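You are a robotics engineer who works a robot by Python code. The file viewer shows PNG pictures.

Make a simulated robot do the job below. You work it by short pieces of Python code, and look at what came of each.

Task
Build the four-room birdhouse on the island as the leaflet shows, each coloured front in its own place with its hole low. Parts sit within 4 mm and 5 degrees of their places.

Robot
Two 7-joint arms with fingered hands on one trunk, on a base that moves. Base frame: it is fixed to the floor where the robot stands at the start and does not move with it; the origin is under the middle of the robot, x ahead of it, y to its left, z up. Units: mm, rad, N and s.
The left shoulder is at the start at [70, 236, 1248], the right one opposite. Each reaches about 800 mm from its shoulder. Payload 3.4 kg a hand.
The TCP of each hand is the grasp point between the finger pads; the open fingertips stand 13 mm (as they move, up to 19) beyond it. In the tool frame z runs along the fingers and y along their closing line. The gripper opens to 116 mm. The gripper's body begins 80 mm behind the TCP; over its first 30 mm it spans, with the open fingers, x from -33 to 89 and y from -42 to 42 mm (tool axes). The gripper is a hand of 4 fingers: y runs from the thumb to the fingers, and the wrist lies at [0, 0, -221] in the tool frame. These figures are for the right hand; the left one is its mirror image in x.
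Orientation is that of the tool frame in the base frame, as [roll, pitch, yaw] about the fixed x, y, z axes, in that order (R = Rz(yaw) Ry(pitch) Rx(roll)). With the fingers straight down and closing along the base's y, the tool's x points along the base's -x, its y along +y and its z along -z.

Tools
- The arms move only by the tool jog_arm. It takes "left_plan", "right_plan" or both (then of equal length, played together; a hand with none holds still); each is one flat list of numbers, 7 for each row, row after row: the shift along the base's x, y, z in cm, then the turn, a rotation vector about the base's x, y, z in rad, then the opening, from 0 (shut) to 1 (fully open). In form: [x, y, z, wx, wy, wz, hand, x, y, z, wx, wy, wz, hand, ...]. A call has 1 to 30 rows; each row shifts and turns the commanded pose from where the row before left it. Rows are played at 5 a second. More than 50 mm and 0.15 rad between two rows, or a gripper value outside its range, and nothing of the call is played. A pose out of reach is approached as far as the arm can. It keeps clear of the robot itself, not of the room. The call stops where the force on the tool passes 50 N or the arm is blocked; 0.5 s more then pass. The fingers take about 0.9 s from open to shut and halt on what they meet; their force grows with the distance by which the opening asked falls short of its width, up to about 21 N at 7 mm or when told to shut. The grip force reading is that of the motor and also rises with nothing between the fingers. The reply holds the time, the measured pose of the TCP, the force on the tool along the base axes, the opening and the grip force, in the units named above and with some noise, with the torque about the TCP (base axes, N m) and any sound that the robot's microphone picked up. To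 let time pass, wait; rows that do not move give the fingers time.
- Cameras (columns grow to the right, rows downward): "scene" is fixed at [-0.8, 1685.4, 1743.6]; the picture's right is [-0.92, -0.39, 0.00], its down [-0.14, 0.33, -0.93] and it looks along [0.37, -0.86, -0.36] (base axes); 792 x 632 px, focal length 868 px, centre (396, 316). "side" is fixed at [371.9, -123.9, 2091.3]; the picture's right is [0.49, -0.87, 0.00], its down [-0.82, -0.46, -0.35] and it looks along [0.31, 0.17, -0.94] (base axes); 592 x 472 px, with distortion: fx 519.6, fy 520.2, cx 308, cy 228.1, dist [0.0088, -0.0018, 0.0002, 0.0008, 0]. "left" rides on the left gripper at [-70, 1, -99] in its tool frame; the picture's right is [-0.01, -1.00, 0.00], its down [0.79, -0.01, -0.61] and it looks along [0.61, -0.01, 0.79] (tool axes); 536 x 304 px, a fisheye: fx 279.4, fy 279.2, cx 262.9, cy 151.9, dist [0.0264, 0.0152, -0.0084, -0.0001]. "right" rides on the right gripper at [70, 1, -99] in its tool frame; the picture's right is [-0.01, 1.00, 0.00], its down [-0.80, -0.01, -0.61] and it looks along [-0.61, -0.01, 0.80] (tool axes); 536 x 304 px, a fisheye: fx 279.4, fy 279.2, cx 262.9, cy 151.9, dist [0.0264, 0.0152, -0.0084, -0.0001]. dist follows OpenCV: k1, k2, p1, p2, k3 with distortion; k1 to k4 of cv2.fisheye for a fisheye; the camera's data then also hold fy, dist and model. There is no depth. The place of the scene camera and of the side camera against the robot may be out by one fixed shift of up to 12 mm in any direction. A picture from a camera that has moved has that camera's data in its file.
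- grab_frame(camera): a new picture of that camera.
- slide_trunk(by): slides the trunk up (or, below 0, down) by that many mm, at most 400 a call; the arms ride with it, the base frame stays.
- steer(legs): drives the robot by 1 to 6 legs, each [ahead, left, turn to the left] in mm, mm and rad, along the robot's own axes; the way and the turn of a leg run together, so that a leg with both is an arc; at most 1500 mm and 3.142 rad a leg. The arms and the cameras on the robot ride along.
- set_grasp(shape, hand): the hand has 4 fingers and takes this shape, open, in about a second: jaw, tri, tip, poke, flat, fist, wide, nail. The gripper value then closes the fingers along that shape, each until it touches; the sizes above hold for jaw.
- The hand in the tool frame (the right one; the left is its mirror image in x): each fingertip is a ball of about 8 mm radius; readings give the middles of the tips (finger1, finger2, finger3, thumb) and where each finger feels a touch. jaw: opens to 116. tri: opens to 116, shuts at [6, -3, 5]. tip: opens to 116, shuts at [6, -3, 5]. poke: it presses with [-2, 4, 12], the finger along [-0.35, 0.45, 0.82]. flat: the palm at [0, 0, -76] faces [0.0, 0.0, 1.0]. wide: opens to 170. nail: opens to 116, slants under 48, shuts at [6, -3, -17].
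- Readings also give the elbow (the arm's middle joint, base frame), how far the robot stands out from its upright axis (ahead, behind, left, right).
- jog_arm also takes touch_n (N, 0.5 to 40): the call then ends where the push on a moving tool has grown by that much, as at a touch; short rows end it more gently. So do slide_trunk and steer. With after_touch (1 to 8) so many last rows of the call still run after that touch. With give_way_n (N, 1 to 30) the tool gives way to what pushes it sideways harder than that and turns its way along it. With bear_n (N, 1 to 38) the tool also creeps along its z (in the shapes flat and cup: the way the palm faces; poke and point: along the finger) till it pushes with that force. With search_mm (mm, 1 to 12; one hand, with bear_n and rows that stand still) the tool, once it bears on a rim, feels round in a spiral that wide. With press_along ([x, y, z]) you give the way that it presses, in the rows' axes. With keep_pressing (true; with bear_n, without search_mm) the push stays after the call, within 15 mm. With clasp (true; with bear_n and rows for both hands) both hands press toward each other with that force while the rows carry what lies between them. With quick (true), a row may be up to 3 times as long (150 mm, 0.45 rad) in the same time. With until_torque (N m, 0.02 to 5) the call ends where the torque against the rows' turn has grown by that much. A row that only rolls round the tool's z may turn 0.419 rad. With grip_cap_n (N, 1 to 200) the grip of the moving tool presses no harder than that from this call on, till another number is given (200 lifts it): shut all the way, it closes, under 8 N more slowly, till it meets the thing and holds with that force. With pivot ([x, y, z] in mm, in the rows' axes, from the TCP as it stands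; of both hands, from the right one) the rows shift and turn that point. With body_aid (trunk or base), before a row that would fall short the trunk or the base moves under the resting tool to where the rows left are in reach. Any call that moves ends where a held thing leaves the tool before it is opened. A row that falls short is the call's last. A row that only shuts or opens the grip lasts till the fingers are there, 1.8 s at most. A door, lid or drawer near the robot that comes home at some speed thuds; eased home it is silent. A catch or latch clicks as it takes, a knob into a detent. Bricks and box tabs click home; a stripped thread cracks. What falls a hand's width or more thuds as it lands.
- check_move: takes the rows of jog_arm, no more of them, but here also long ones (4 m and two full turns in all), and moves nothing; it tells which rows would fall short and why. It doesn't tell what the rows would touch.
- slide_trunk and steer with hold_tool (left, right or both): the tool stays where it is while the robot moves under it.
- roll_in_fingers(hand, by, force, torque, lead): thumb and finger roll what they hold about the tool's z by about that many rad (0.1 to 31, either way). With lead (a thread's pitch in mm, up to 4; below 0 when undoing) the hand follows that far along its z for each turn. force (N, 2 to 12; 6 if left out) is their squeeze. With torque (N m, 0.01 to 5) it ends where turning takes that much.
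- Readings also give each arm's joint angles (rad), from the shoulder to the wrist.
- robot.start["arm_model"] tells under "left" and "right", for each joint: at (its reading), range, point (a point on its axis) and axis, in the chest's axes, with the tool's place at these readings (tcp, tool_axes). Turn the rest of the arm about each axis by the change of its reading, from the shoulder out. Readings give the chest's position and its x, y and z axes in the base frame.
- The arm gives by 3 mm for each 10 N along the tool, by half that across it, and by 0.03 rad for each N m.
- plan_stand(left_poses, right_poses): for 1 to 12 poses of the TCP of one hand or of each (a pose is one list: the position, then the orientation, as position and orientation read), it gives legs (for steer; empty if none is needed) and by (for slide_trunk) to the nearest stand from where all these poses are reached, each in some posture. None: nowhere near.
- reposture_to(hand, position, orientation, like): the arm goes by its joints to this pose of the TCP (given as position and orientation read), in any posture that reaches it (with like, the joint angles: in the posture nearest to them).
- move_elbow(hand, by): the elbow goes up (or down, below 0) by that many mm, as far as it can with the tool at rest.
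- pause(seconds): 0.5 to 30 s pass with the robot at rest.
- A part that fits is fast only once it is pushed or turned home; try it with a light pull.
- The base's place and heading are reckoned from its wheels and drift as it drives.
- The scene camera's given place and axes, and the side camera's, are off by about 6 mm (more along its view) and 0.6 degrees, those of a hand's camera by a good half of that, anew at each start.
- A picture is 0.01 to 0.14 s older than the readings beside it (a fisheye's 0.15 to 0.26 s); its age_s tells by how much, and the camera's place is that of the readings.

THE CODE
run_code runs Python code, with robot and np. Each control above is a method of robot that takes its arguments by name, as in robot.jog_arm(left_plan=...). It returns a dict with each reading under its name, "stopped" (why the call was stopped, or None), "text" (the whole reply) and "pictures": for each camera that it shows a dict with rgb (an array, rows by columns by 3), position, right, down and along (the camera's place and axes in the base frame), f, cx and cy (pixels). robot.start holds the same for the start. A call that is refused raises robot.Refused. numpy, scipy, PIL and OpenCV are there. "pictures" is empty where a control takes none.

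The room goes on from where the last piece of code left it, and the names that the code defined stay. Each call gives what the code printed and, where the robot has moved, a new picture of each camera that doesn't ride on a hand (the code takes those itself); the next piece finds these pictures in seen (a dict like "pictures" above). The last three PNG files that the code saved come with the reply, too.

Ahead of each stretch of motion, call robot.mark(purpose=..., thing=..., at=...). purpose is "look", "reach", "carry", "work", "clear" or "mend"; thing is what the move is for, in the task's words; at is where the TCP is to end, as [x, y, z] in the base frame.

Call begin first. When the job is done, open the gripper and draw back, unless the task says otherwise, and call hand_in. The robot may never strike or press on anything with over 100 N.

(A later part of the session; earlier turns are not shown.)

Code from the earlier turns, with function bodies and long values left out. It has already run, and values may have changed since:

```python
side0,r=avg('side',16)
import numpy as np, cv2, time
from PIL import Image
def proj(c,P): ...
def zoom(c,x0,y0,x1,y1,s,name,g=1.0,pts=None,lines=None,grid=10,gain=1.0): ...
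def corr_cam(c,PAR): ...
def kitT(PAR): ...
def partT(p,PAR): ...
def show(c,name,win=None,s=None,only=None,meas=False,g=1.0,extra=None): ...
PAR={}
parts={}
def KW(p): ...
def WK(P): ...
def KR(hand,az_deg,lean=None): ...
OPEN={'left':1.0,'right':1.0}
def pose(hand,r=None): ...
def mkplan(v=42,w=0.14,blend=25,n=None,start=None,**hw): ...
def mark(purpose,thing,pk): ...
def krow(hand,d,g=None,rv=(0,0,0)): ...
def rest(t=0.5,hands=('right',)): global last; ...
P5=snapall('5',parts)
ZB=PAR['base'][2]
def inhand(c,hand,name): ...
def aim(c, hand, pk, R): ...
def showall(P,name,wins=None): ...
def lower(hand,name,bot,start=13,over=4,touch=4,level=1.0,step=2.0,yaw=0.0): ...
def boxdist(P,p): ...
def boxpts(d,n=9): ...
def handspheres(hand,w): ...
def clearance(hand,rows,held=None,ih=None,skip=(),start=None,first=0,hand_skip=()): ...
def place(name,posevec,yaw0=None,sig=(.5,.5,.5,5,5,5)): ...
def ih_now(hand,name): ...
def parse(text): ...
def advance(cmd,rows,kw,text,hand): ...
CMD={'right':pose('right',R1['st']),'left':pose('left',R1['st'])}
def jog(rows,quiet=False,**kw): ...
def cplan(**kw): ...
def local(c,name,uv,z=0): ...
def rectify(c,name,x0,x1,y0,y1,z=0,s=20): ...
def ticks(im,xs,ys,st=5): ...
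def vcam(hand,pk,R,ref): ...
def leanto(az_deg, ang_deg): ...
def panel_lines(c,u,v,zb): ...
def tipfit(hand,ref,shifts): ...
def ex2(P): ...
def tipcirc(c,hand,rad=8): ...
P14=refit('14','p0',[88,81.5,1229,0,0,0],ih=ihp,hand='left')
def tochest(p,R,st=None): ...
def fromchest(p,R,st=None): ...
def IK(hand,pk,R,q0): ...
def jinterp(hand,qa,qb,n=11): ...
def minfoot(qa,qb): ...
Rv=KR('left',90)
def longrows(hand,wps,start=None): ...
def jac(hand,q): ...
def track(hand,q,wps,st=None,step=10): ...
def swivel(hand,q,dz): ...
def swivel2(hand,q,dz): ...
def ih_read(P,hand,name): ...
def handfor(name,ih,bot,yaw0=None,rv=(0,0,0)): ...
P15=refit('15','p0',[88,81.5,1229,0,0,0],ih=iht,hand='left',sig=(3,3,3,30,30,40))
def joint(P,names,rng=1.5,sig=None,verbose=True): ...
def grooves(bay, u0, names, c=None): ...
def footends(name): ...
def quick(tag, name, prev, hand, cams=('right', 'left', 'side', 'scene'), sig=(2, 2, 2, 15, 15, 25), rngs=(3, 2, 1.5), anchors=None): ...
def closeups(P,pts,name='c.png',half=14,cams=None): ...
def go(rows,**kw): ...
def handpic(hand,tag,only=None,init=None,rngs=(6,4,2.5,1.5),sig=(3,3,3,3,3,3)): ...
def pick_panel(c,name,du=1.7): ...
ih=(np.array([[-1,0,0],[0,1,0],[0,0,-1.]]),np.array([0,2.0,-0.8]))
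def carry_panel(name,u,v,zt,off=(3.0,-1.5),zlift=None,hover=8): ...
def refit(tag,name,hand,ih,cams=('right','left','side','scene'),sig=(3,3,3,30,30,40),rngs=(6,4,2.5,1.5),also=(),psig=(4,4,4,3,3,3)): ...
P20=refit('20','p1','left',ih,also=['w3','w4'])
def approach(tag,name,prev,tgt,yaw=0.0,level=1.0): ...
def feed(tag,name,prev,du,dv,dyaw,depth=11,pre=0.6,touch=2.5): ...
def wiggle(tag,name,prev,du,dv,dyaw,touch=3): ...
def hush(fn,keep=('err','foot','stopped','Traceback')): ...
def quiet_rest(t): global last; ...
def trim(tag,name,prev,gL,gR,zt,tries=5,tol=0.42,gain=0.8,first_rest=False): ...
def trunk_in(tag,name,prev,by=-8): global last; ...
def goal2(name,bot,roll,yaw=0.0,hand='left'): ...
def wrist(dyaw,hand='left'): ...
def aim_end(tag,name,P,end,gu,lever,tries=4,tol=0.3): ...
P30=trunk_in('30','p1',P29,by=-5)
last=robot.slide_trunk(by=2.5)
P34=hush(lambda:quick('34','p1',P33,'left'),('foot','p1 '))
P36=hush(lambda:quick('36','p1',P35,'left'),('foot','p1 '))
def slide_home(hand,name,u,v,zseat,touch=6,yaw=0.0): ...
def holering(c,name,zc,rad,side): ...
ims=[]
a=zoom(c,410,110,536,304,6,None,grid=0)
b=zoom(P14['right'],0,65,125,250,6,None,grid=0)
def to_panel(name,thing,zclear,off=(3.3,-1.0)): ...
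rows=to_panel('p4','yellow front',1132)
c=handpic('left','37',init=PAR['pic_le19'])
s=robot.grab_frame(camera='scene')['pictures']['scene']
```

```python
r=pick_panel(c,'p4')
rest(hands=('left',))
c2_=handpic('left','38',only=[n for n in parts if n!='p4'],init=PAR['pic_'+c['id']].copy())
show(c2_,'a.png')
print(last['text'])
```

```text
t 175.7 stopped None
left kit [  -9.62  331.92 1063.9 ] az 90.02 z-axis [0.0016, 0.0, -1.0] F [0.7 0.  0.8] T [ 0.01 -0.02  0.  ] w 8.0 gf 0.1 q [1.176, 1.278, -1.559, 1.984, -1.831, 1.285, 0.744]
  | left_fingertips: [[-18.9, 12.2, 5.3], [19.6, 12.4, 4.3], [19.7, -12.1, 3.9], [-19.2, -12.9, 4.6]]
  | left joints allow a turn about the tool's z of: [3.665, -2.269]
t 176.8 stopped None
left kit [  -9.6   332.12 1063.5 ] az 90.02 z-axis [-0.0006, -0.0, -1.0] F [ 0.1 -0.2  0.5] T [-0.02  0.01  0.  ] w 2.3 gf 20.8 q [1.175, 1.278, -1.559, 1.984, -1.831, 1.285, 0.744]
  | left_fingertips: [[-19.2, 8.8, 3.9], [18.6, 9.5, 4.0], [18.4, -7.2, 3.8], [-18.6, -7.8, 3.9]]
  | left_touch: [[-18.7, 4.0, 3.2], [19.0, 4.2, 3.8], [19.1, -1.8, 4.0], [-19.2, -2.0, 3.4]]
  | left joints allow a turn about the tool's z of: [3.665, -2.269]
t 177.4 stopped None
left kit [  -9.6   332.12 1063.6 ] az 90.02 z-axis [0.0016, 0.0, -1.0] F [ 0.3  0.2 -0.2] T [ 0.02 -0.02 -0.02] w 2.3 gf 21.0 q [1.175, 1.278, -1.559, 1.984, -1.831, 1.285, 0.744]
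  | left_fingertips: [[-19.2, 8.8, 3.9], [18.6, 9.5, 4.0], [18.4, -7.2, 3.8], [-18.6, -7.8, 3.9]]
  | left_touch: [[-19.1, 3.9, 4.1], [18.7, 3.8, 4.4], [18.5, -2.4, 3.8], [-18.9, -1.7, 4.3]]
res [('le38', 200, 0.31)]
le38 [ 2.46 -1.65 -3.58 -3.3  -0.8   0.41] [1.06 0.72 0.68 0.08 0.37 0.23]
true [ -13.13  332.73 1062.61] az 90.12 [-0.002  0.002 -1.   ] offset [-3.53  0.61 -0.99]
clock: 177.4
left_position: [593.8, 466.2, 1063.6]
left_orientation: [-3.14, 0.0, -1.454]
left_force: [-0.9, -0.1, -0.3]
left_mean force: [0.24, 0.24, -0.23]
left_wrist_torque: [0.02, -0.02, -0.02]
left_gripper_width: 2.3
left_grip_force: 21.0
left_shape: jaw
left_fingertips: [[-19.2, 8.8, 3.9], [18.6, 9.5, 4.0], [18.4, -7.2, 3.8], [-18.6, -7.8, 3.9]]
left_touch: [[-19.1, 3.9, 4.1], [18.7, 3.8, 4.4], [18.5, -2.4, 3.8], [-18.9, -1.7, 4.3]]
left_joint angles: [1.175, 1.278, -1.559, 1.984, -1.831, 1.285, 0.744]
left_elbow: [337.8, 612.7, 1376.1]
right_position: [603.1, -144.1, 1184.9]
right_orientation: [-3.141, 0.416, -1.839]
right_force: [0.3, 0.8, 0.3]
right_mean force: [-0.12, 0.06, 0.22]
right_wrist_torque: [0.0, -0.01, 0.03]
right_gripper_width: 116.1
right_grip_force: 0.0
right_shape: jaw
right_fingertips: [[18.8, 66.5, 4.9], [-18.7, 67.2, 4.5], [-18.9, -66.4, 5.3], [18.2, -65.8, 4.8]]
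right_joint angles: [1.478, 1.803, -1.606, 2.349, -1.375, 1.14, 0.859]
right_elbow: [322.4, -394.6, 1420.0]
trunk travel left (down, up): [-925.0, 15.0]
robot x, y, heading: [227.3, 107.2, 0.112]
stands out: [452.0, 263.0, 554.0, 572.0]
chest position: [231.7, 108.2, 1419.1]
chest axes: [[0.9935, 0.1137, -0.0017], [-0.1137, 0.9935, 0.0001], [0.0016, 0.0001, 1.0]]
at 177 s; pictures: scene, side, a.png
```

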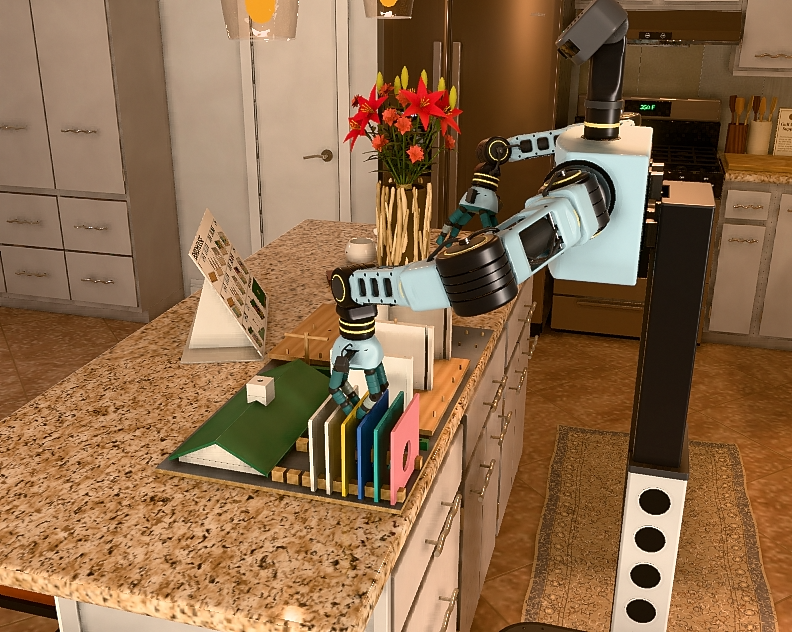

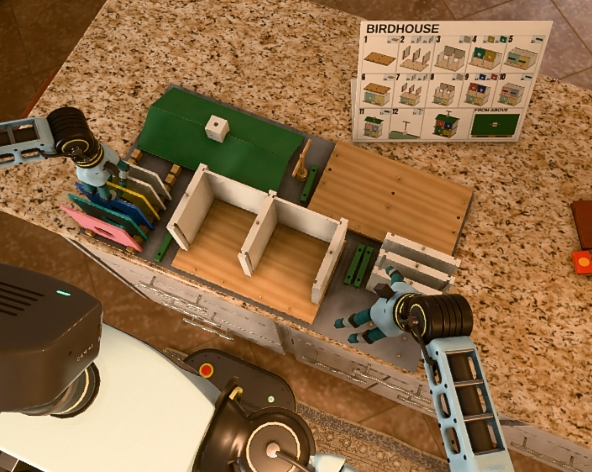

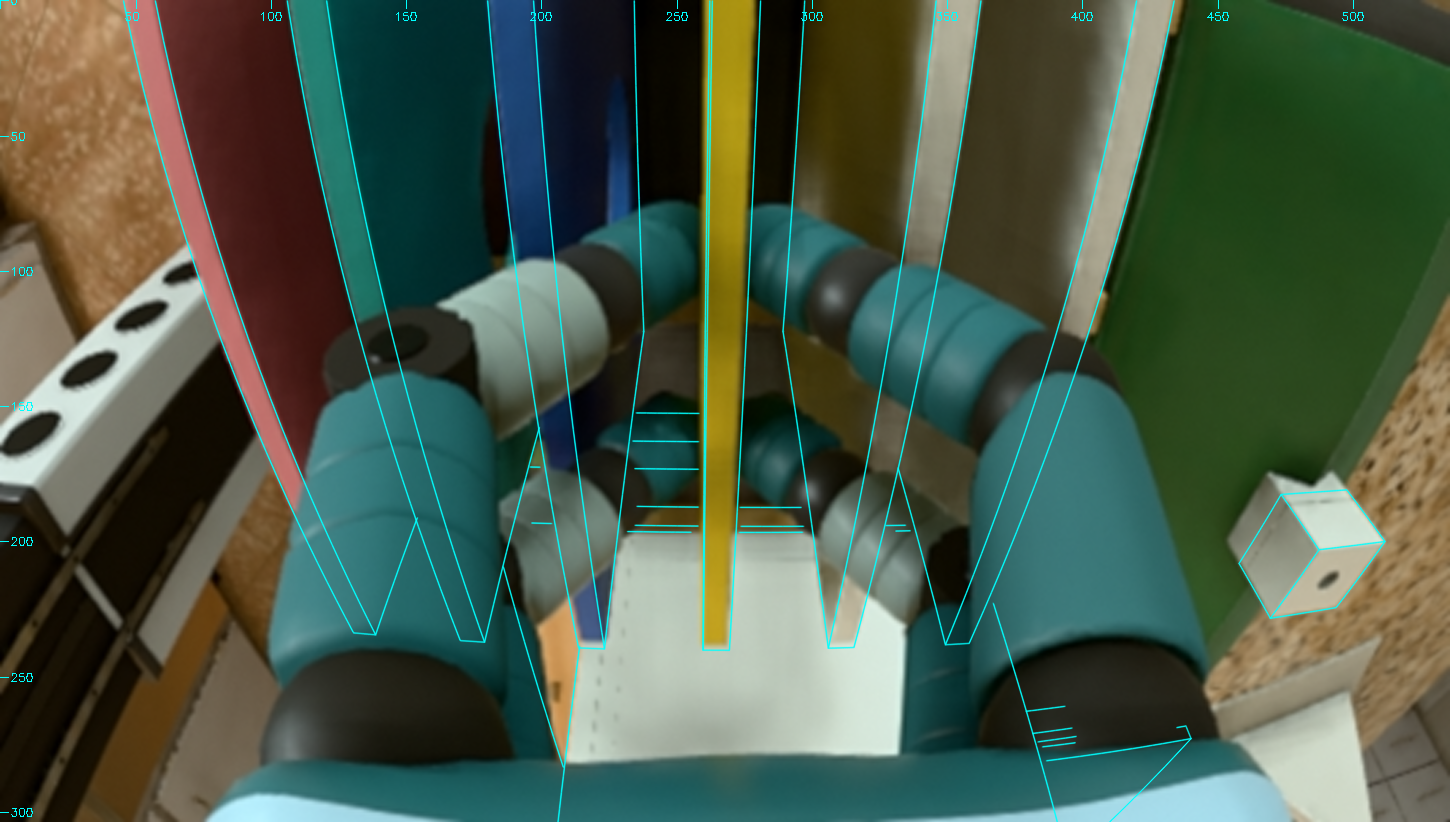

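```python
print(ih)
g=grooves(-81,-48,['w4','w3']); print(g.round(2))
parts['p4']=dict(parts['p4'],edges=range(12))
rows=carry_panel('p4',g[:,0].mean(),g[:,1].mean(),1087,off=(0.8,0.5),hover=7)
print(track('left',last['left_joint angles'],[([-9.6,332,1247],KR('left',90)),([-47,-81,1247],KR('left',90)),([-47,-81,1083],KR('left',90))]))
```

```text
(array([[-1.,  0.,  0.],
       [ 0.,  1.,  0.],
       [ 0.,  0., -1.]]), array([ 0. ,  2. , -0.8]))
[[ -48.12   -4.76 1087.23]
 [ -48.44 -157.68 1087.19]]
17 [('held-w4', 5.0, 16), ('held-w3', 5.1, 16), ('held-p3', 21.3, 1), ('hand-p3', 21.9, 1), ('held-w5', 22.3, 11), ('held-p5', 23.3, 1)]
every row is in reach
(array([ 1.34 , -0.025, -1.704,  1.505, -1.796,  1.432,  1.564]), np.float64(0.0))
at 177 s; pictures: scene, side
```

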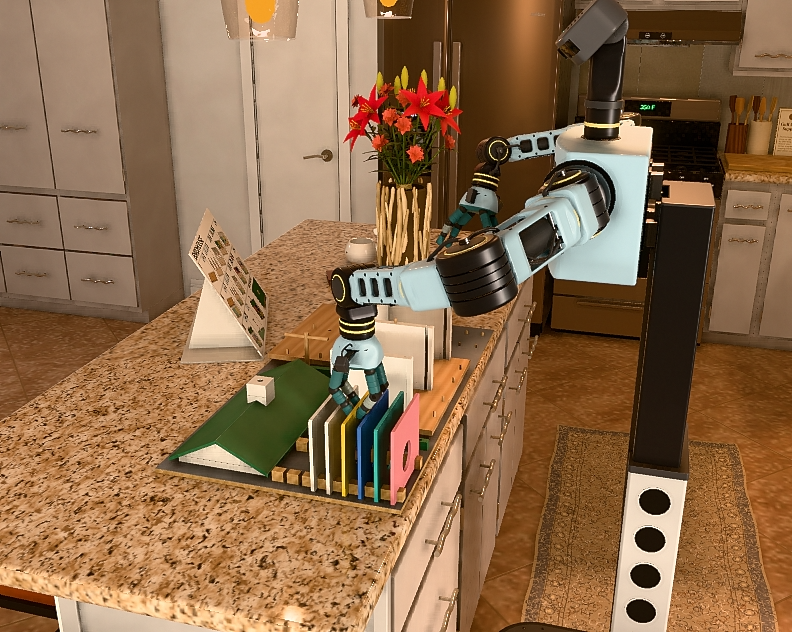

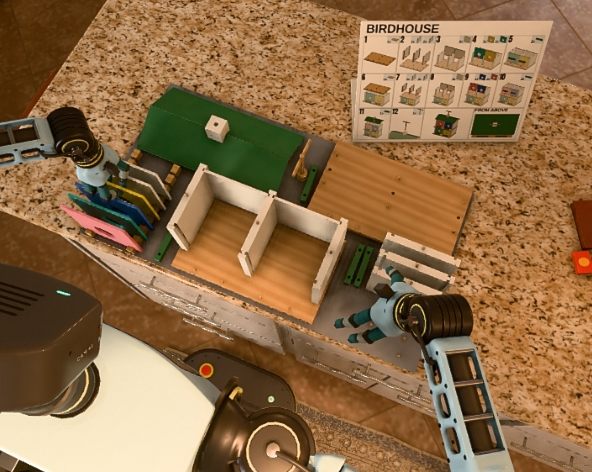

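```python
mark('carry','yellow front',[-48,-81,1083])
r=go(rows); rest(hands=('left',))
P=refit('39','p4','left',ih,also=['w3','w4'])
print(grooves(-81,-48,['w4','w3']).round(2))
showall(P,'p4')
```

```text
t 182.1 stopped None
left kit [ -45.61  -82.4  1229.4 ] az 90.02 z-axis [0.0016, 0.002, -1.0] F [ 1.  -1.2 -0.2] T [-0.01 -0.02 -0.03] w 2.2 gf 20.9 q [1.576, -0.007, -1.484, 1.588, -1.566, 1.658, 1.595]
  | left_fingertips: [[-19.2, 8.8, 3.9], [20.0, 8.5, 4.3], [18.4, -7.2, 3.8], [-18.6, -7.8, 3.9]]
  | left_touch: [[-18.5, 3.0, 4.2], [19.1, 3.1, 4.3], [19.1, -3.1, 3.6], [-18.1, -2.7, 4.6]]
  | left joints allow a turn about the tool's z of: [4.538, -1.396]
t 182.6 stopped None
left kit [ -45.72  -82.49 1229.4 ] az 90.02 z-axis [0.0016, 0.002, -1.0] F [-0.   0.  -0.2] T [0.04 0.02 0.03] w 2.2 gf 20.5 q [1.576, -0.007, -1.484, 1.588, -1.566, 1.658, 1.595]
  | left_fingertips: [[-19.2, 8.8, 3.9], [20.0, 8.5, 4.3], [18.4, -7.2, 3.8], [-18.6, -7.8, 3.9]]
  | left_touch: [[-19.2, 3.2, 5.0], [19.1, 3.3, 4.1], [19.6, -2.8, 4.1], [-19.8, -2.7, 3.9]]
res [('ri39', 771, 0.21)]
ri39 [ 0.08  1.33  2.09  0.03 -0.72 -1.52] [0.35 0.4  0.47 0.18 0.15 0.15]
res [('le39', 199, 0.22)]
le39 [-1.91 -0.32 -4.23  1.06 -1.97  0.6 ] [1.09 1.08 0.73 0.44 0.45 0.28]
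guess [ -46.73  -81.47 1228.65    3.48    0.06    1.22]
res [('ri39', 893, 0.2), ('le39', 255, 0.24), ('si39', 36, 0.16), ('sc39', 77, 0.22)]
p4 [ -46.54  -78.72 1230.98    1.71   -2.06  -16.12] sd [0.14 0.43 0.35 0.93 5.01 1.48] bottom centre [ -44.33  -79.   1094.  ] [('right', 122), ('left', 56), ('side', 36), ('scene', 77)]
res [('ri39', 891, 0.18), ('le39', 255, 0.23), ('si39', 152, 0.14), ('sc39', 158, 0.22)]
w3 [  19.76 -162.99 1087.27    3.63    0.81    0.35] [0.15 0.13 0.13 1.48 1.39 1.4 ]
w4 [  20.43   -0.02 1086.97   -2.99   -0.48    0.6 ] [0.22 0.23 0.14 3.21 2.48 1.96]
p4 [ -46.52  -78.78 1230.91    1.92   -0.8   -16.3 ] [0.14 0.44 0.35 0.93 4.99 1.48]
foot [[-44.44, -1.38, 1093.86], [-44.14, -156.38, 1093.99]]
[[ -47.59   -5.32 1087.01]
 [ -48.25 -157.73 1087.3 ]]
at 183 s; pictures: scene, side, a.png, b.png, c.png
```

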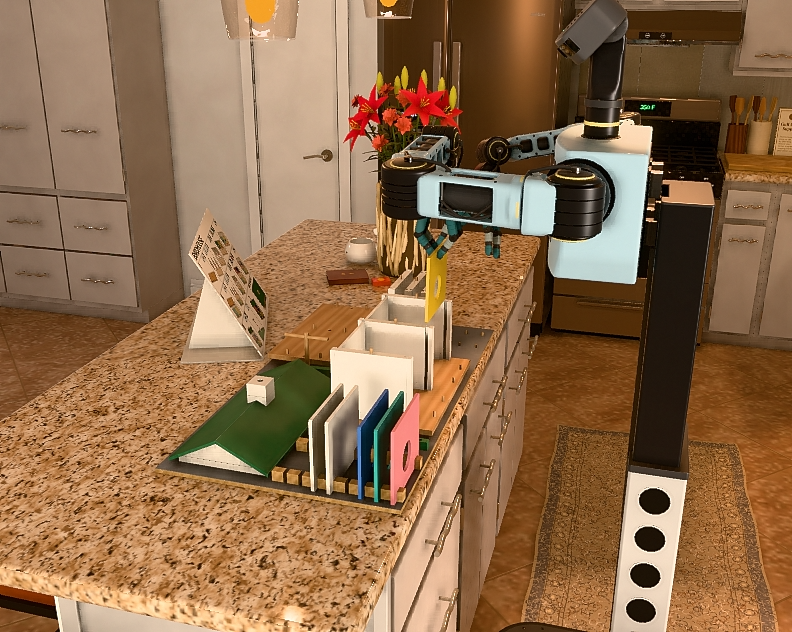

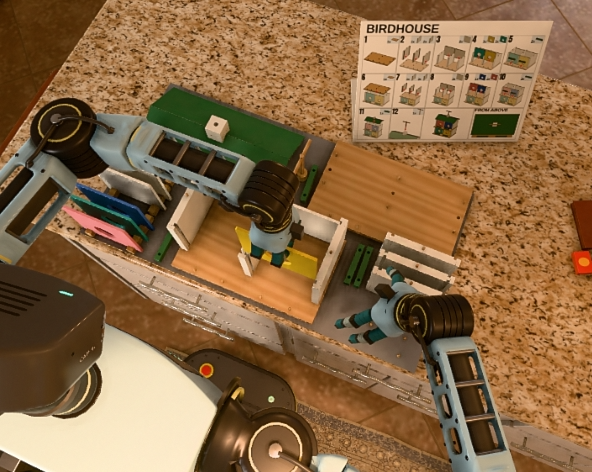

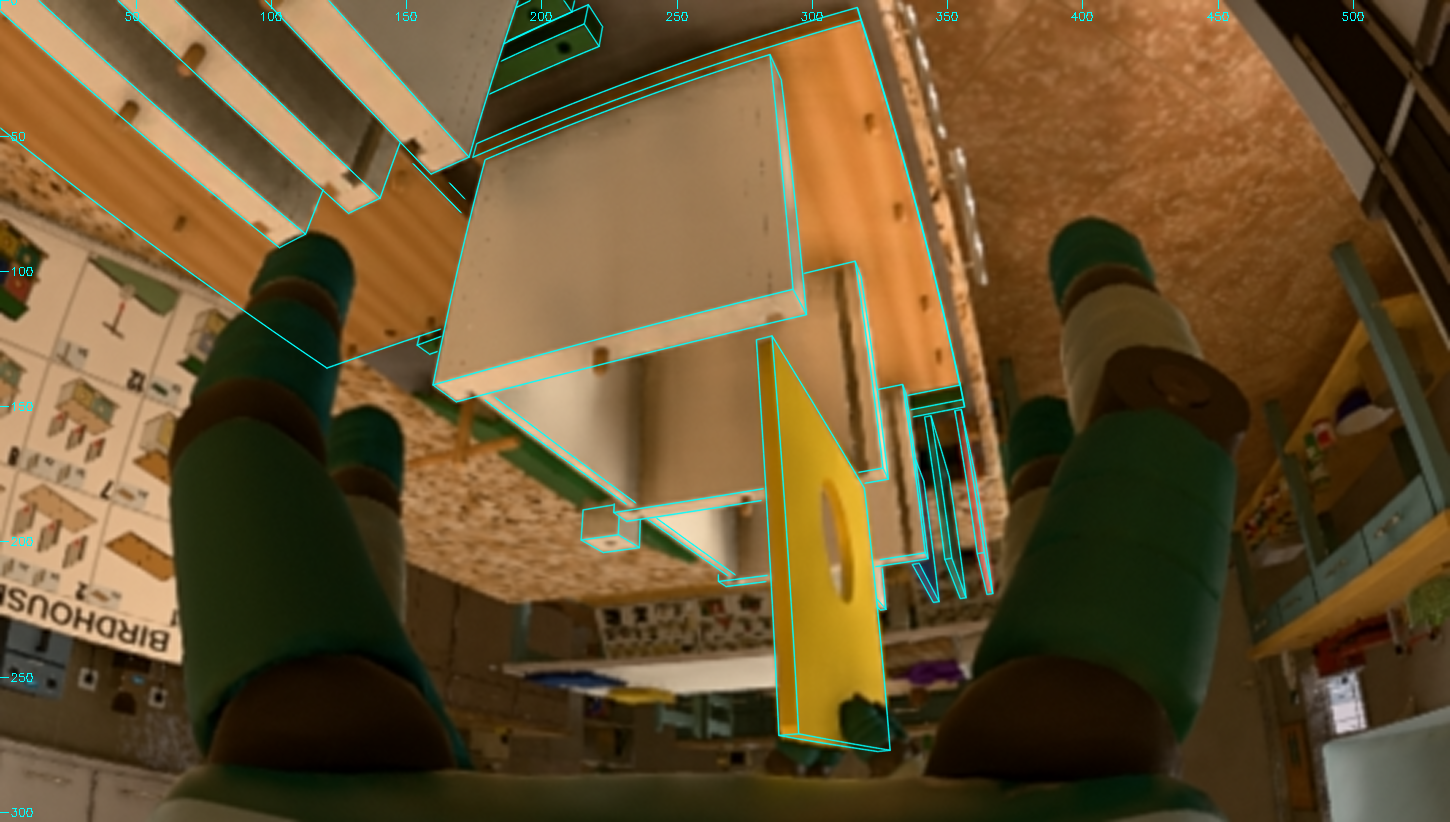

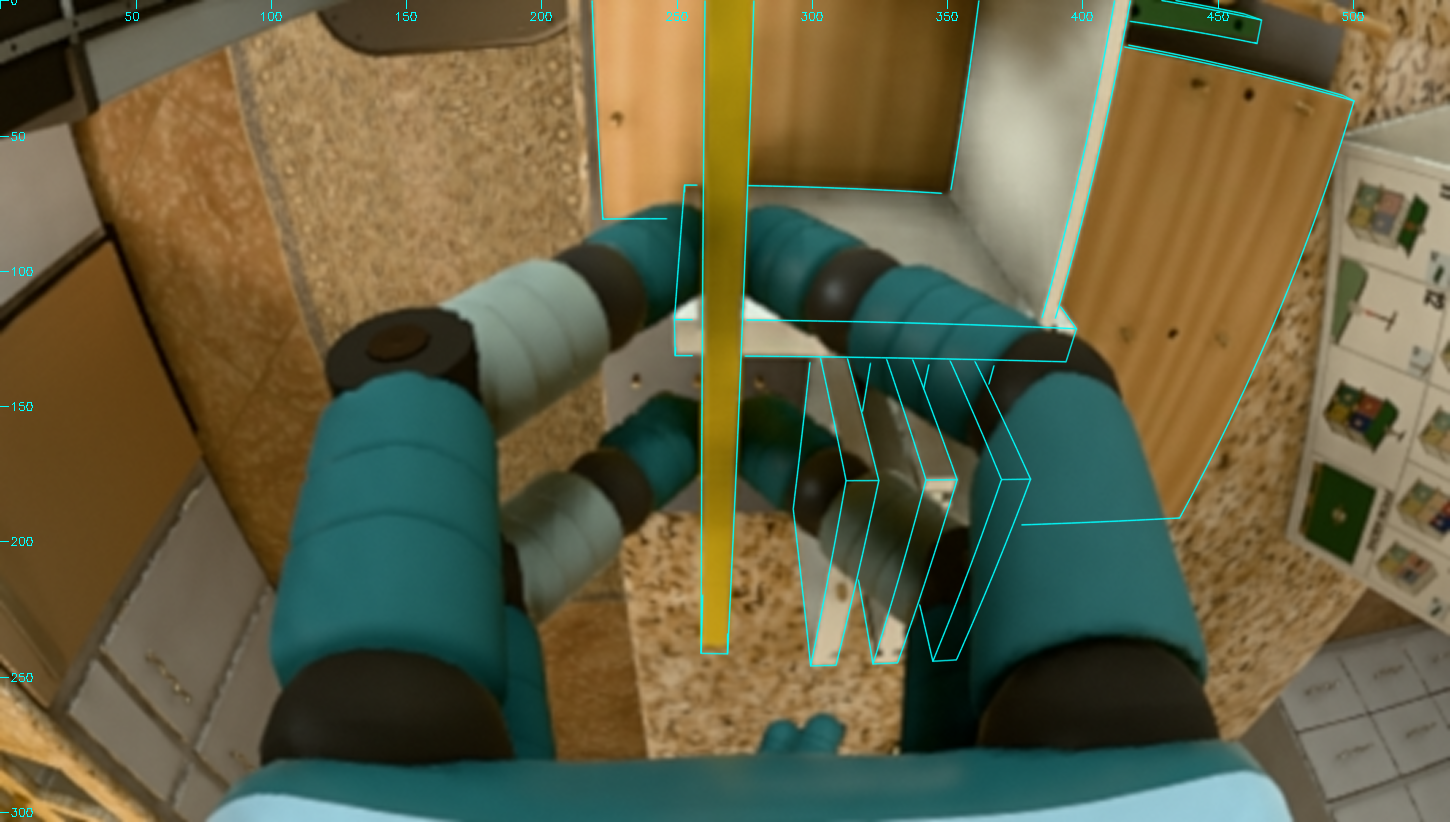

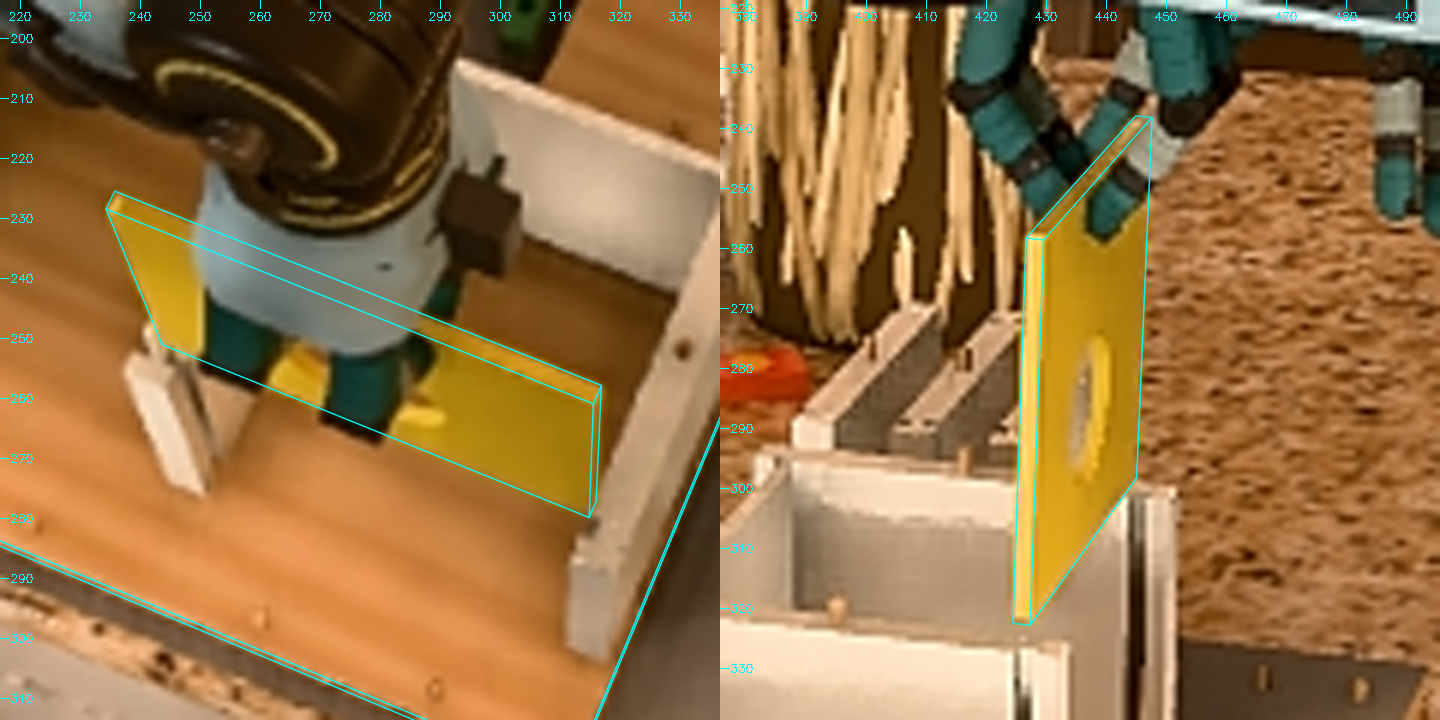

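```python
g=grooves(-81,-48,['w4','w3'])
pg,Rg=goal2('p4',[-48.1,-81.3,1087.2+1.6+2.3],0.03,yaw=-0.003)
print((WK(pg)-WK(pose('left')[0])).round(2), (WK(CMD['left'][0])-WK(pose('left')[0])).round(2))
r=jog(mkplan(v=2.5,w=0.02,left=[(pg,Rg)]),touch_n=2,quiet=True); print(r['stopped']); rest(hands=('left',))
P=quick('40','p4',P,'left')
joint(P,['w3','w4','p4']); print(footends('p4').round(2).tolist(),grooves(-81,-48,['w4','w3']).round(2).tolist())
show(P['right'],'a.png',(260,100,340,190),12)
show(P['right'],'b.png',(260,100,340,190),12,only=[])
```

```text
[-1.62 -6.59 -3.  ] [-1.75  1.77  1.1 ]
None
t 184.3 stopped None
left kit [ -47.68  -88.   1226.  ] az 89.79 z-axis [-0.0175, 0.0291, -0.9994] F [ 0.1  0.  -0.7] T [0. 0. 0.] w 2.2 gf 21.2 q [1.576, -0.052, -1.491, 1.529, -1.552, 1.677, 1.585]
  | left_fingertips: [[-19.2, 8.8, 3.9], [20.0, 8.5, 4.3], [18.4, -7.2, 3.8], [-18.6, -7.8, 3.9]]
  | left_touch: [[-19.0, 2.8, 4.3], [19.0, 3.6, 3.9], [19.7, -2.5, 4.1], [-18.8, -3.0, 3.6]]
predicted foot [[-48.66, -3.26, 1092.7], [-48.97, -158.21, 1088.64]]
res [('ri40', 750, 0.19)]
ri40 [ 0.14  1.21  1.93 -0.08 -0.7  -1.36] [0.36 0.42 0.48 0.19 0.15 0.15]
res [('le40', 195, 0.22)]
le40 [-1.6   0.63 -4.28 -0.36 -1.03 -0.69] [1.02 1.06 0.67 0.43 0.38 0.28]
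res [('ri40', 877, 0.18), ('le40', 246, 0.26), ('si40', 40, 0.18), ('sc40', 71, 0.3)]
p4 [ -48.14  -85.35 1227.61   -3.84   29.22    8.15] sd [0.14 0.43 0.45 1.01 5.55 1.64] bottom centre [ -49.26  -81.35 1090.67] [('right', 127), ('left', 51), ('side', 40), ('scene', 71)]
foot [[-48.95, -3.88, 1092.93], [-49.56, -158.82, 1088.41]]
res [('ri40', 876, 0.19), ('le40', 243, 0.25), ('si40', 153, 0.17), ('sc40', 156, 0.26)]
w3 [  19.8  -162.9  1087.25    2.62   -0.4     0.79] [0.15 0.13 0.13 1.49 1.41 1.51]
w4 [  20.4     0.01 1086.97   -2.2     1.45    0.18] [0.23 0.23 0.13 3.17 2.54 2.03]
p4 [ -48.1   -85.45 1227.62   -4.13   31.82    8.71] [0.14 0.41 0.41 1.05 4.9  1.6 ]
[[-48.97, -3.63, 1093.16], [-49.63, -158.55, 1088.23]] [[-47.62, -5.34, 1086.98], [-48.22, -157.58, 1087.3]]
at 184 s; pictures: scene, side, a.png, b.png
```

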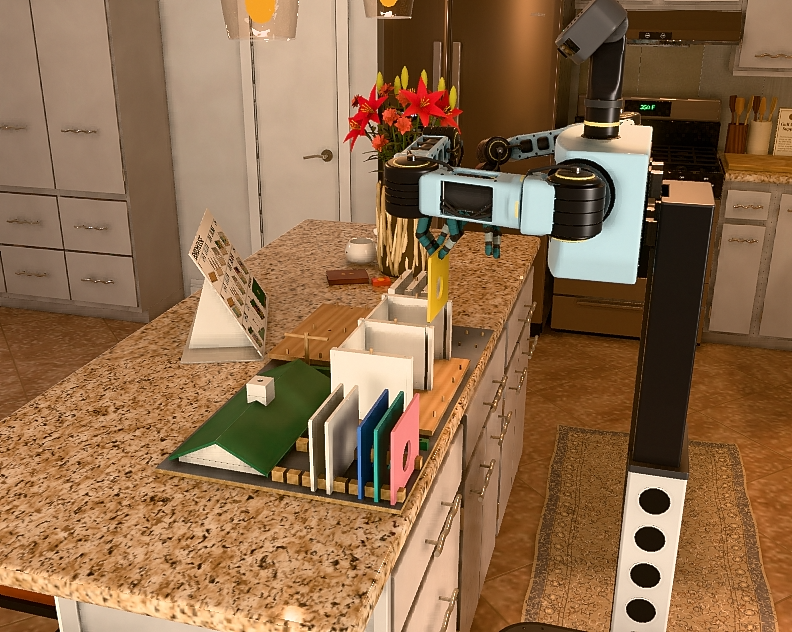

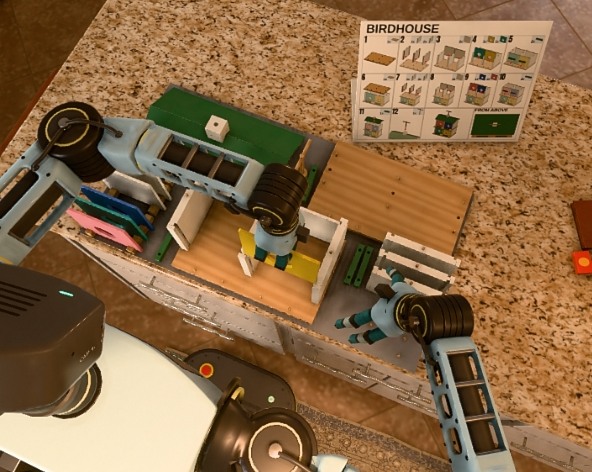

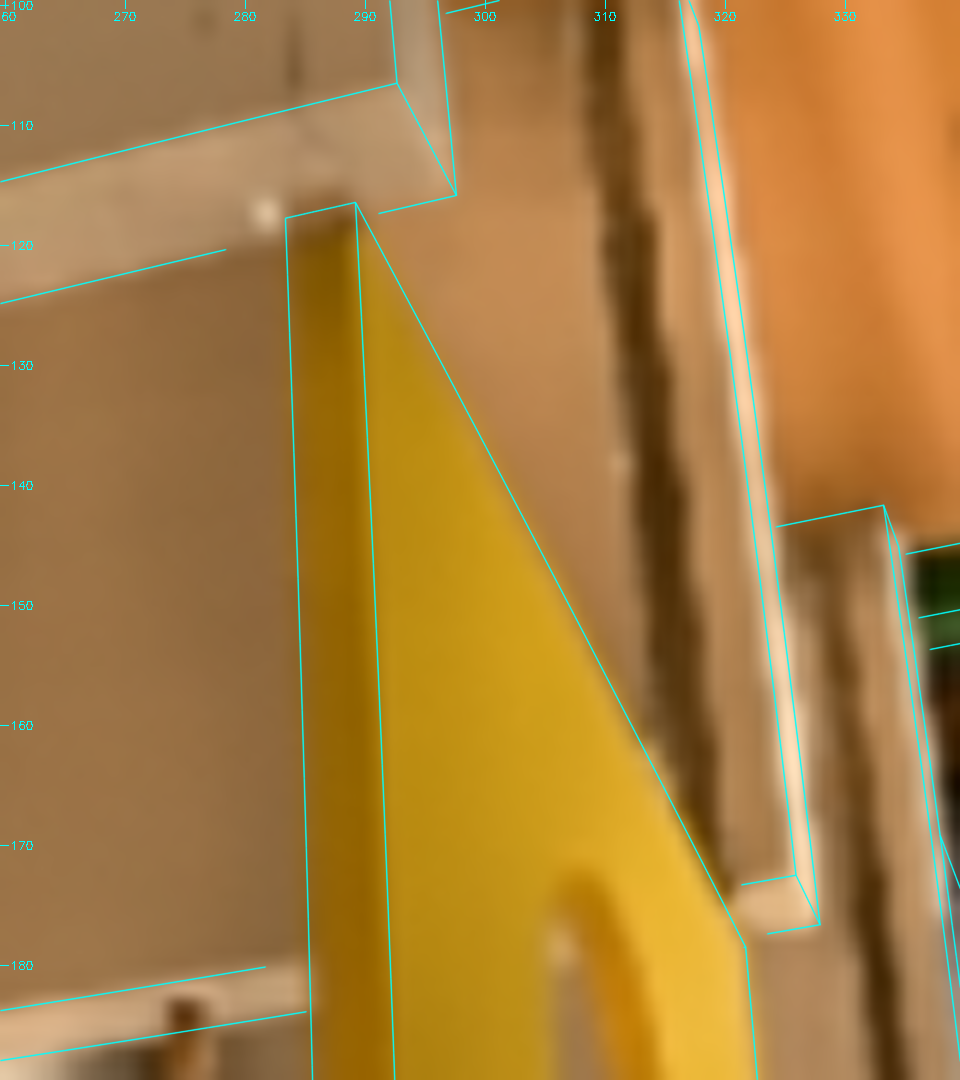

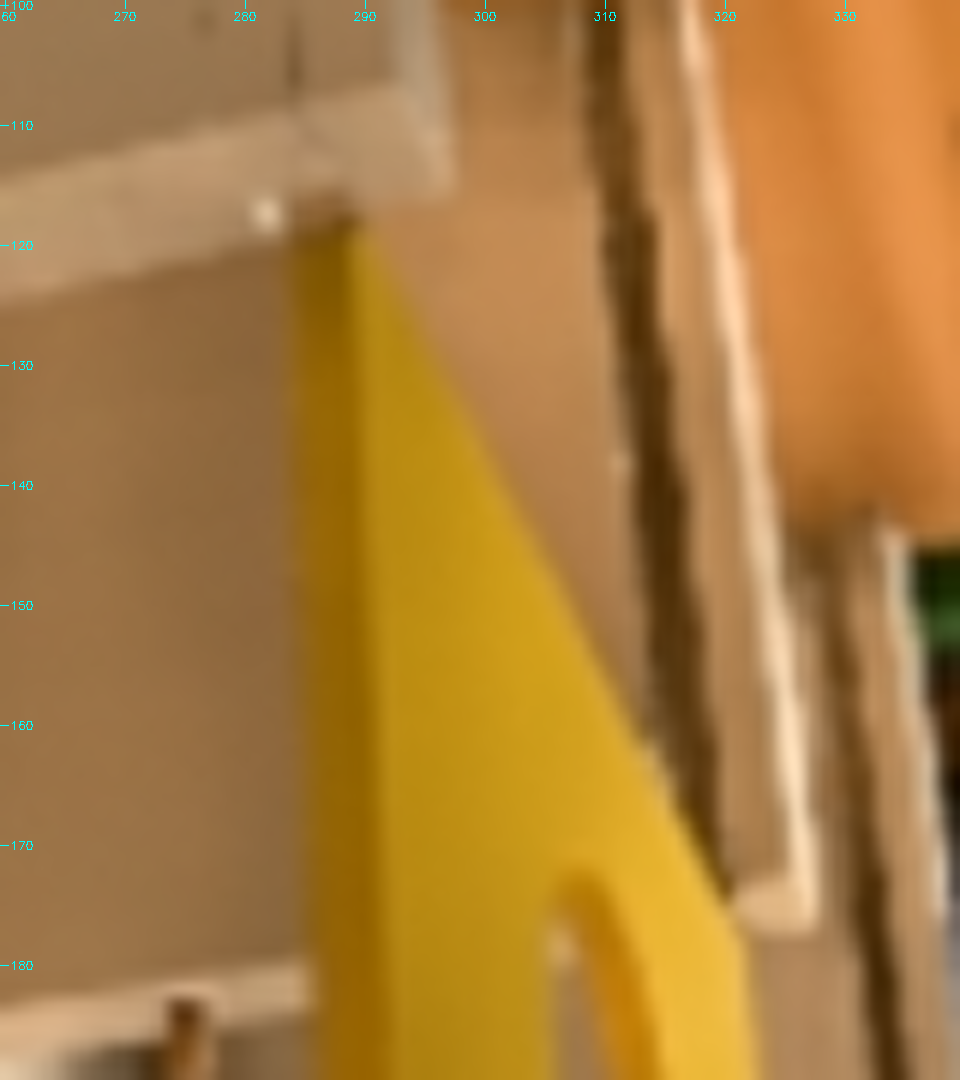

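```python
cc=corr_cam(P['right'],PAR)
for n,sy in (('w3',1),('w4',-1)):
    R,t=partT(parts[n],PAR); cen=WK(t)
    for du in (-80,-72,-68,-64):
        pk=cen+np.array([du,sy*5.5,0]); print(n,du,proj(cc,KW(pk)[None]).round(2))
import types
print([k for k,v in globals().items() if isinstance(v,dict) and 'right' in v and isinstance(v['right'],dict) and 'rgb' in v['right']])
```

```text
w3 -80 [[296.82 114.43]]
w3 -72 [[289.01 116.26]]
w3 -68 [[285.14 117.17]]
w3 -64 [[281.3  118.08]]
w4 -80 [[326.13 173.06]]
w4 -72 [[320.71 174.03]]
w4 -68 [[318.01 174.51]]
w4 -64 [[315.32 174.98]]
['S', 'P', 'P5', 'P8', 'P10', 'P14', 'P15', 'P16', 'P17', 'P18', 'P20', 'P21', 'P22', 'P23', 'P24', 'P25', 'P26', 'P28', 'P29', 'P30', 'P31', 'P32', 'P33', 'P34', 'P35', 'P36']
at 184 s; pictures: none, as the robot has not moved
```

```python
def rect_show(c,name,xs0,s=20):
    im,xs,ys=rectify(c,name,xs0-14,xs0+14,-11,11,s=s)
    im=np.clip((im-im.min())/(im.max()-im.min())*255,0,255).astype(np.uint8).copy()
    for x in np.arange(np.ceil(xs[0]),xs[-1],1):
        i=int((x-xs[0])*s); im[:(14 if x%4==0 else 6),i]=(0,255,255)
        if x%4==0: cv2.putText(im,'%d'%x,(i-12,30),0,0.45,(0,255,255),1)
    for y in (-8,-3,3,8): im[int((y-ys[0])*s),:15]=(0,255,255)
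    return im
ims=[]
for Pn in (P30,P34,P36,P):
    ims.append(np.hstack([rect_show(Pn['right'],'w3',68),rect_show(Pn['right'],'w4',-68),rect_show(Pn['right'],'w3',-68)]))
Image.fromarray(np.vstack(ims)).save('a.png')
```

```text
at 184 s; pictures: a.png
```

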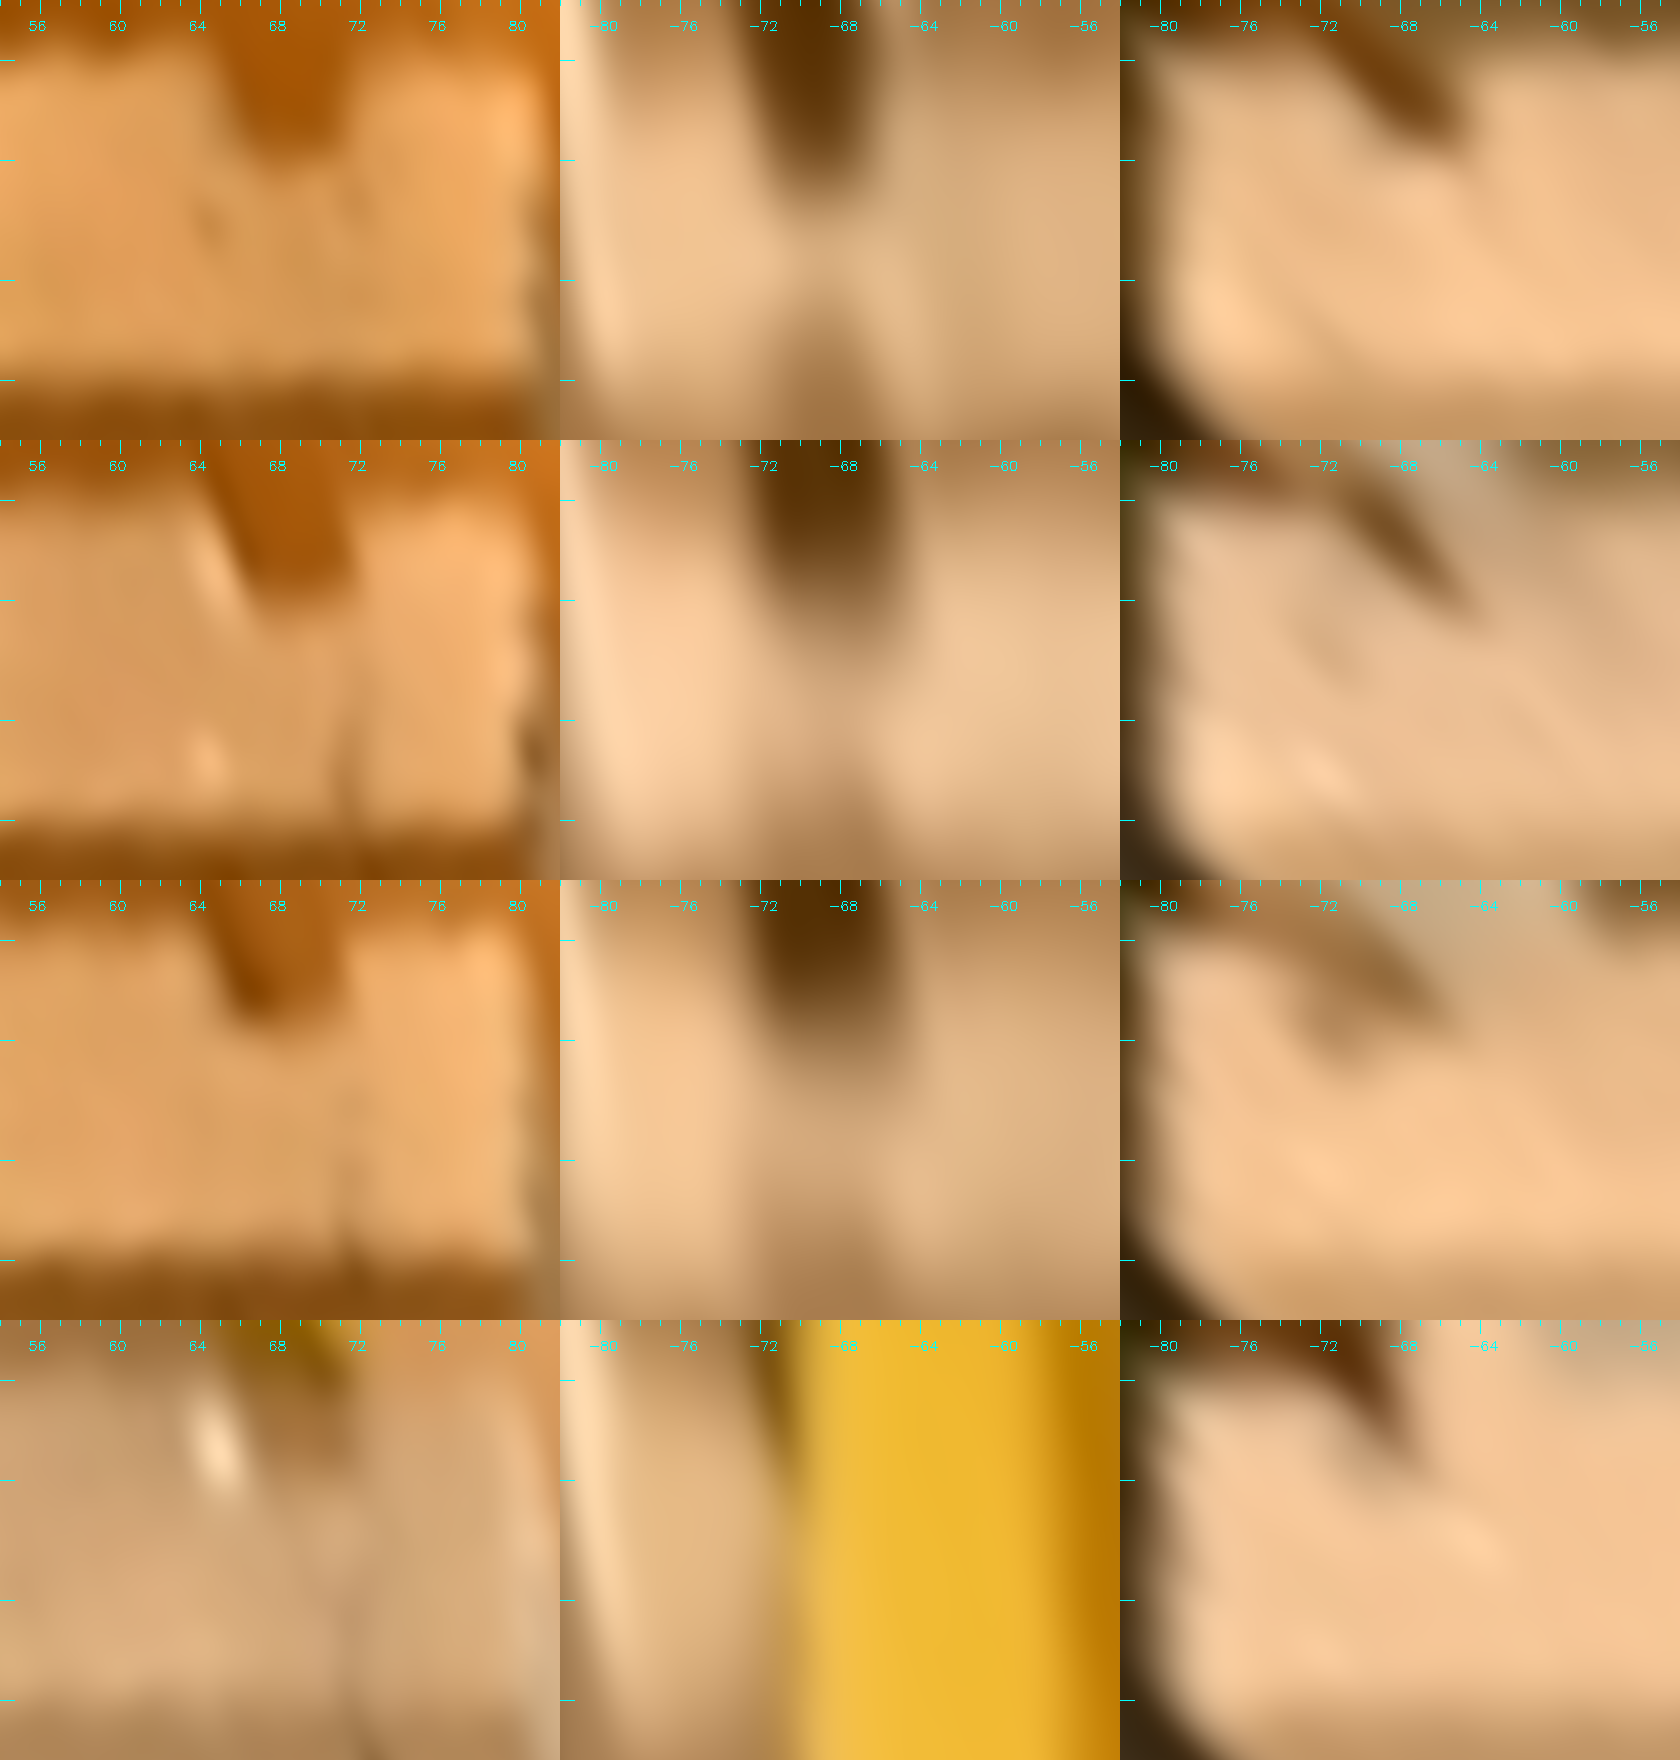

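```python
jog({'left':np.array([krow('left',[1.15,0,0.2])])},quiet=True); quiet_rest(0.5)
P=hush(lambda:quick('41','p4',P,'left'))
P,ok=hush(lambda:aim_end('42','p4',P,1,-48.2,73,tries=2))
print(ok)
```

```text
predicted foot [[-48.17, -3.95, 1093.26], [-48.52, -158.87, 1088.33]]
foot [[-48.06, -3.53, 1093.53], [-48.8, -158.47, 1089.37]]
err end 1 0.6 foot [[-48.06, -3.53, 1093.53], [-48.8, -158.47, 1089.37]]
err dq [ 0.    -0.001  0.    -0.005  0.     0.    -0.003]
predicted foot [[-48.0, -4.65, 1093.92], [-48.74, -159.59, 1089.77]]
foot [[-46.81, -4.25, 1093.29], [-47.54, -159.21, 1089.71]]
err end 1 -0.66 foot [[-46.81, -4.25, 1093.29], [-47.54, -159.21, 1089.71]]
err dq [0. 0. 0. 0. 0. 0. 0.]
predicted foot [[-46.82, -4.26, 1093.29], [-47.54, -159.21, 1089.71]]
foot [[-46.92, -4.06, 1093.45], [-47.63, -159.02, 1089.8]]
err end 1 -0.57 foot [[-46.92, -4.06, 1093.45], [-47.63, -159.02, 1089.8]]
False
at 187 s; pictures: scene, side
```

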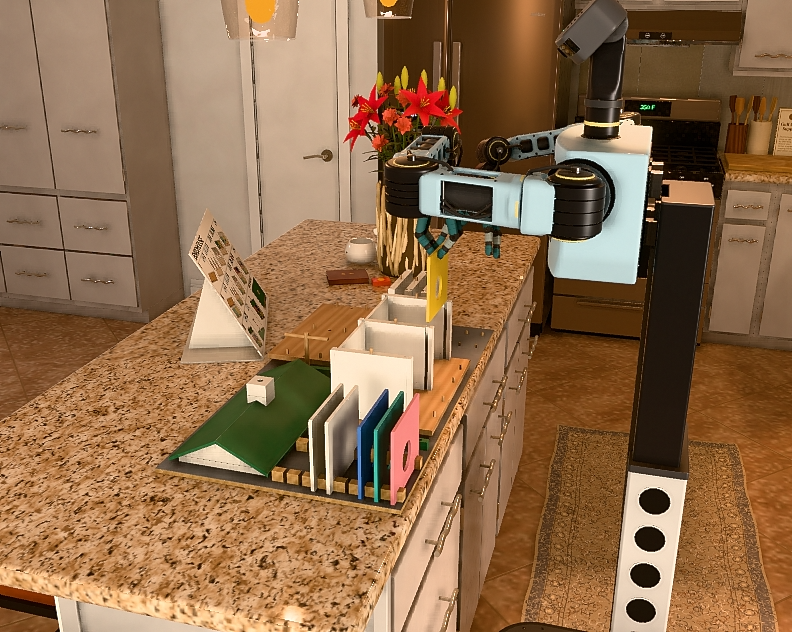

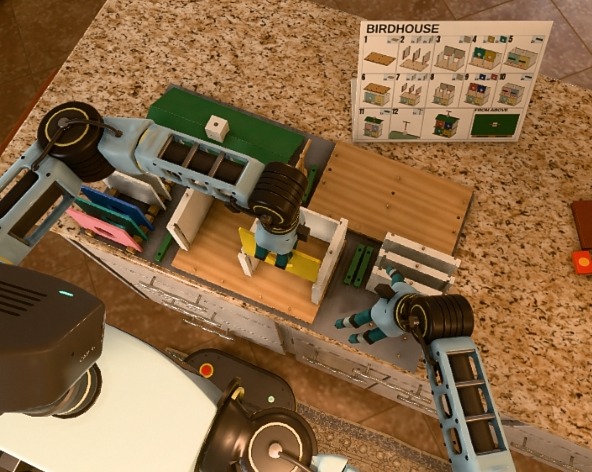

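```python
P,ok=hush(lambda:aim_end('43','p4',P,1,-48.2,73,tries=1))
print(ok)
if ok:
    P=hush(lambda:trunk_in('44','p4',P,by=-6.5),keep=('trunk','foot','left kit'))
```

```text
err end 1 -0.57 foot [[-46.92, -4.06, 1093.45], [-47.63, -159.02, 1089.8]]
err dq [ 0.002  0.     0.     0.     0.002  0.002 -0.009]
predicted foot [[-46.74, -3.61, 1093.73], [-48.84, -158.55, 1089.94]]
foot [[-46.43, -3.43, 1093.76], [-48.41, -158.36, 1089.62]]
err end 1 0.21 foot [[-46.43, -3.43, 1093.76], [-48.41, -158.36, 1089.62]]
True
trunk the force on the tool changed by as much as was asked; the commanded pose is now the measured one [232.3, 105.1, 1417.1] [ 0.009  0.001 -0.005  0.001  0.011 -0.009  0.002]
left kit [ -47.36  -89.55 1222.6 ] az 89.50 z-axis [-0.0204, 0.0272, -0.9994] F [-0.1 -0.7  0.3] T [-0.05  0.01  0.03] w 2.5 gf 21.0 q [1.587, -0.051, -1.496, 1.525, -1.539, 1.67, 1.571]
predicted foot [[-47.32, -4.05, 1089.6], [-49.31, -159.0, 1085.94]]
foot [[-47.92, -4.7, 1090.32], [-49.9, -159.66, 1087.18]]
at 190 s; pictures: scene, side
```

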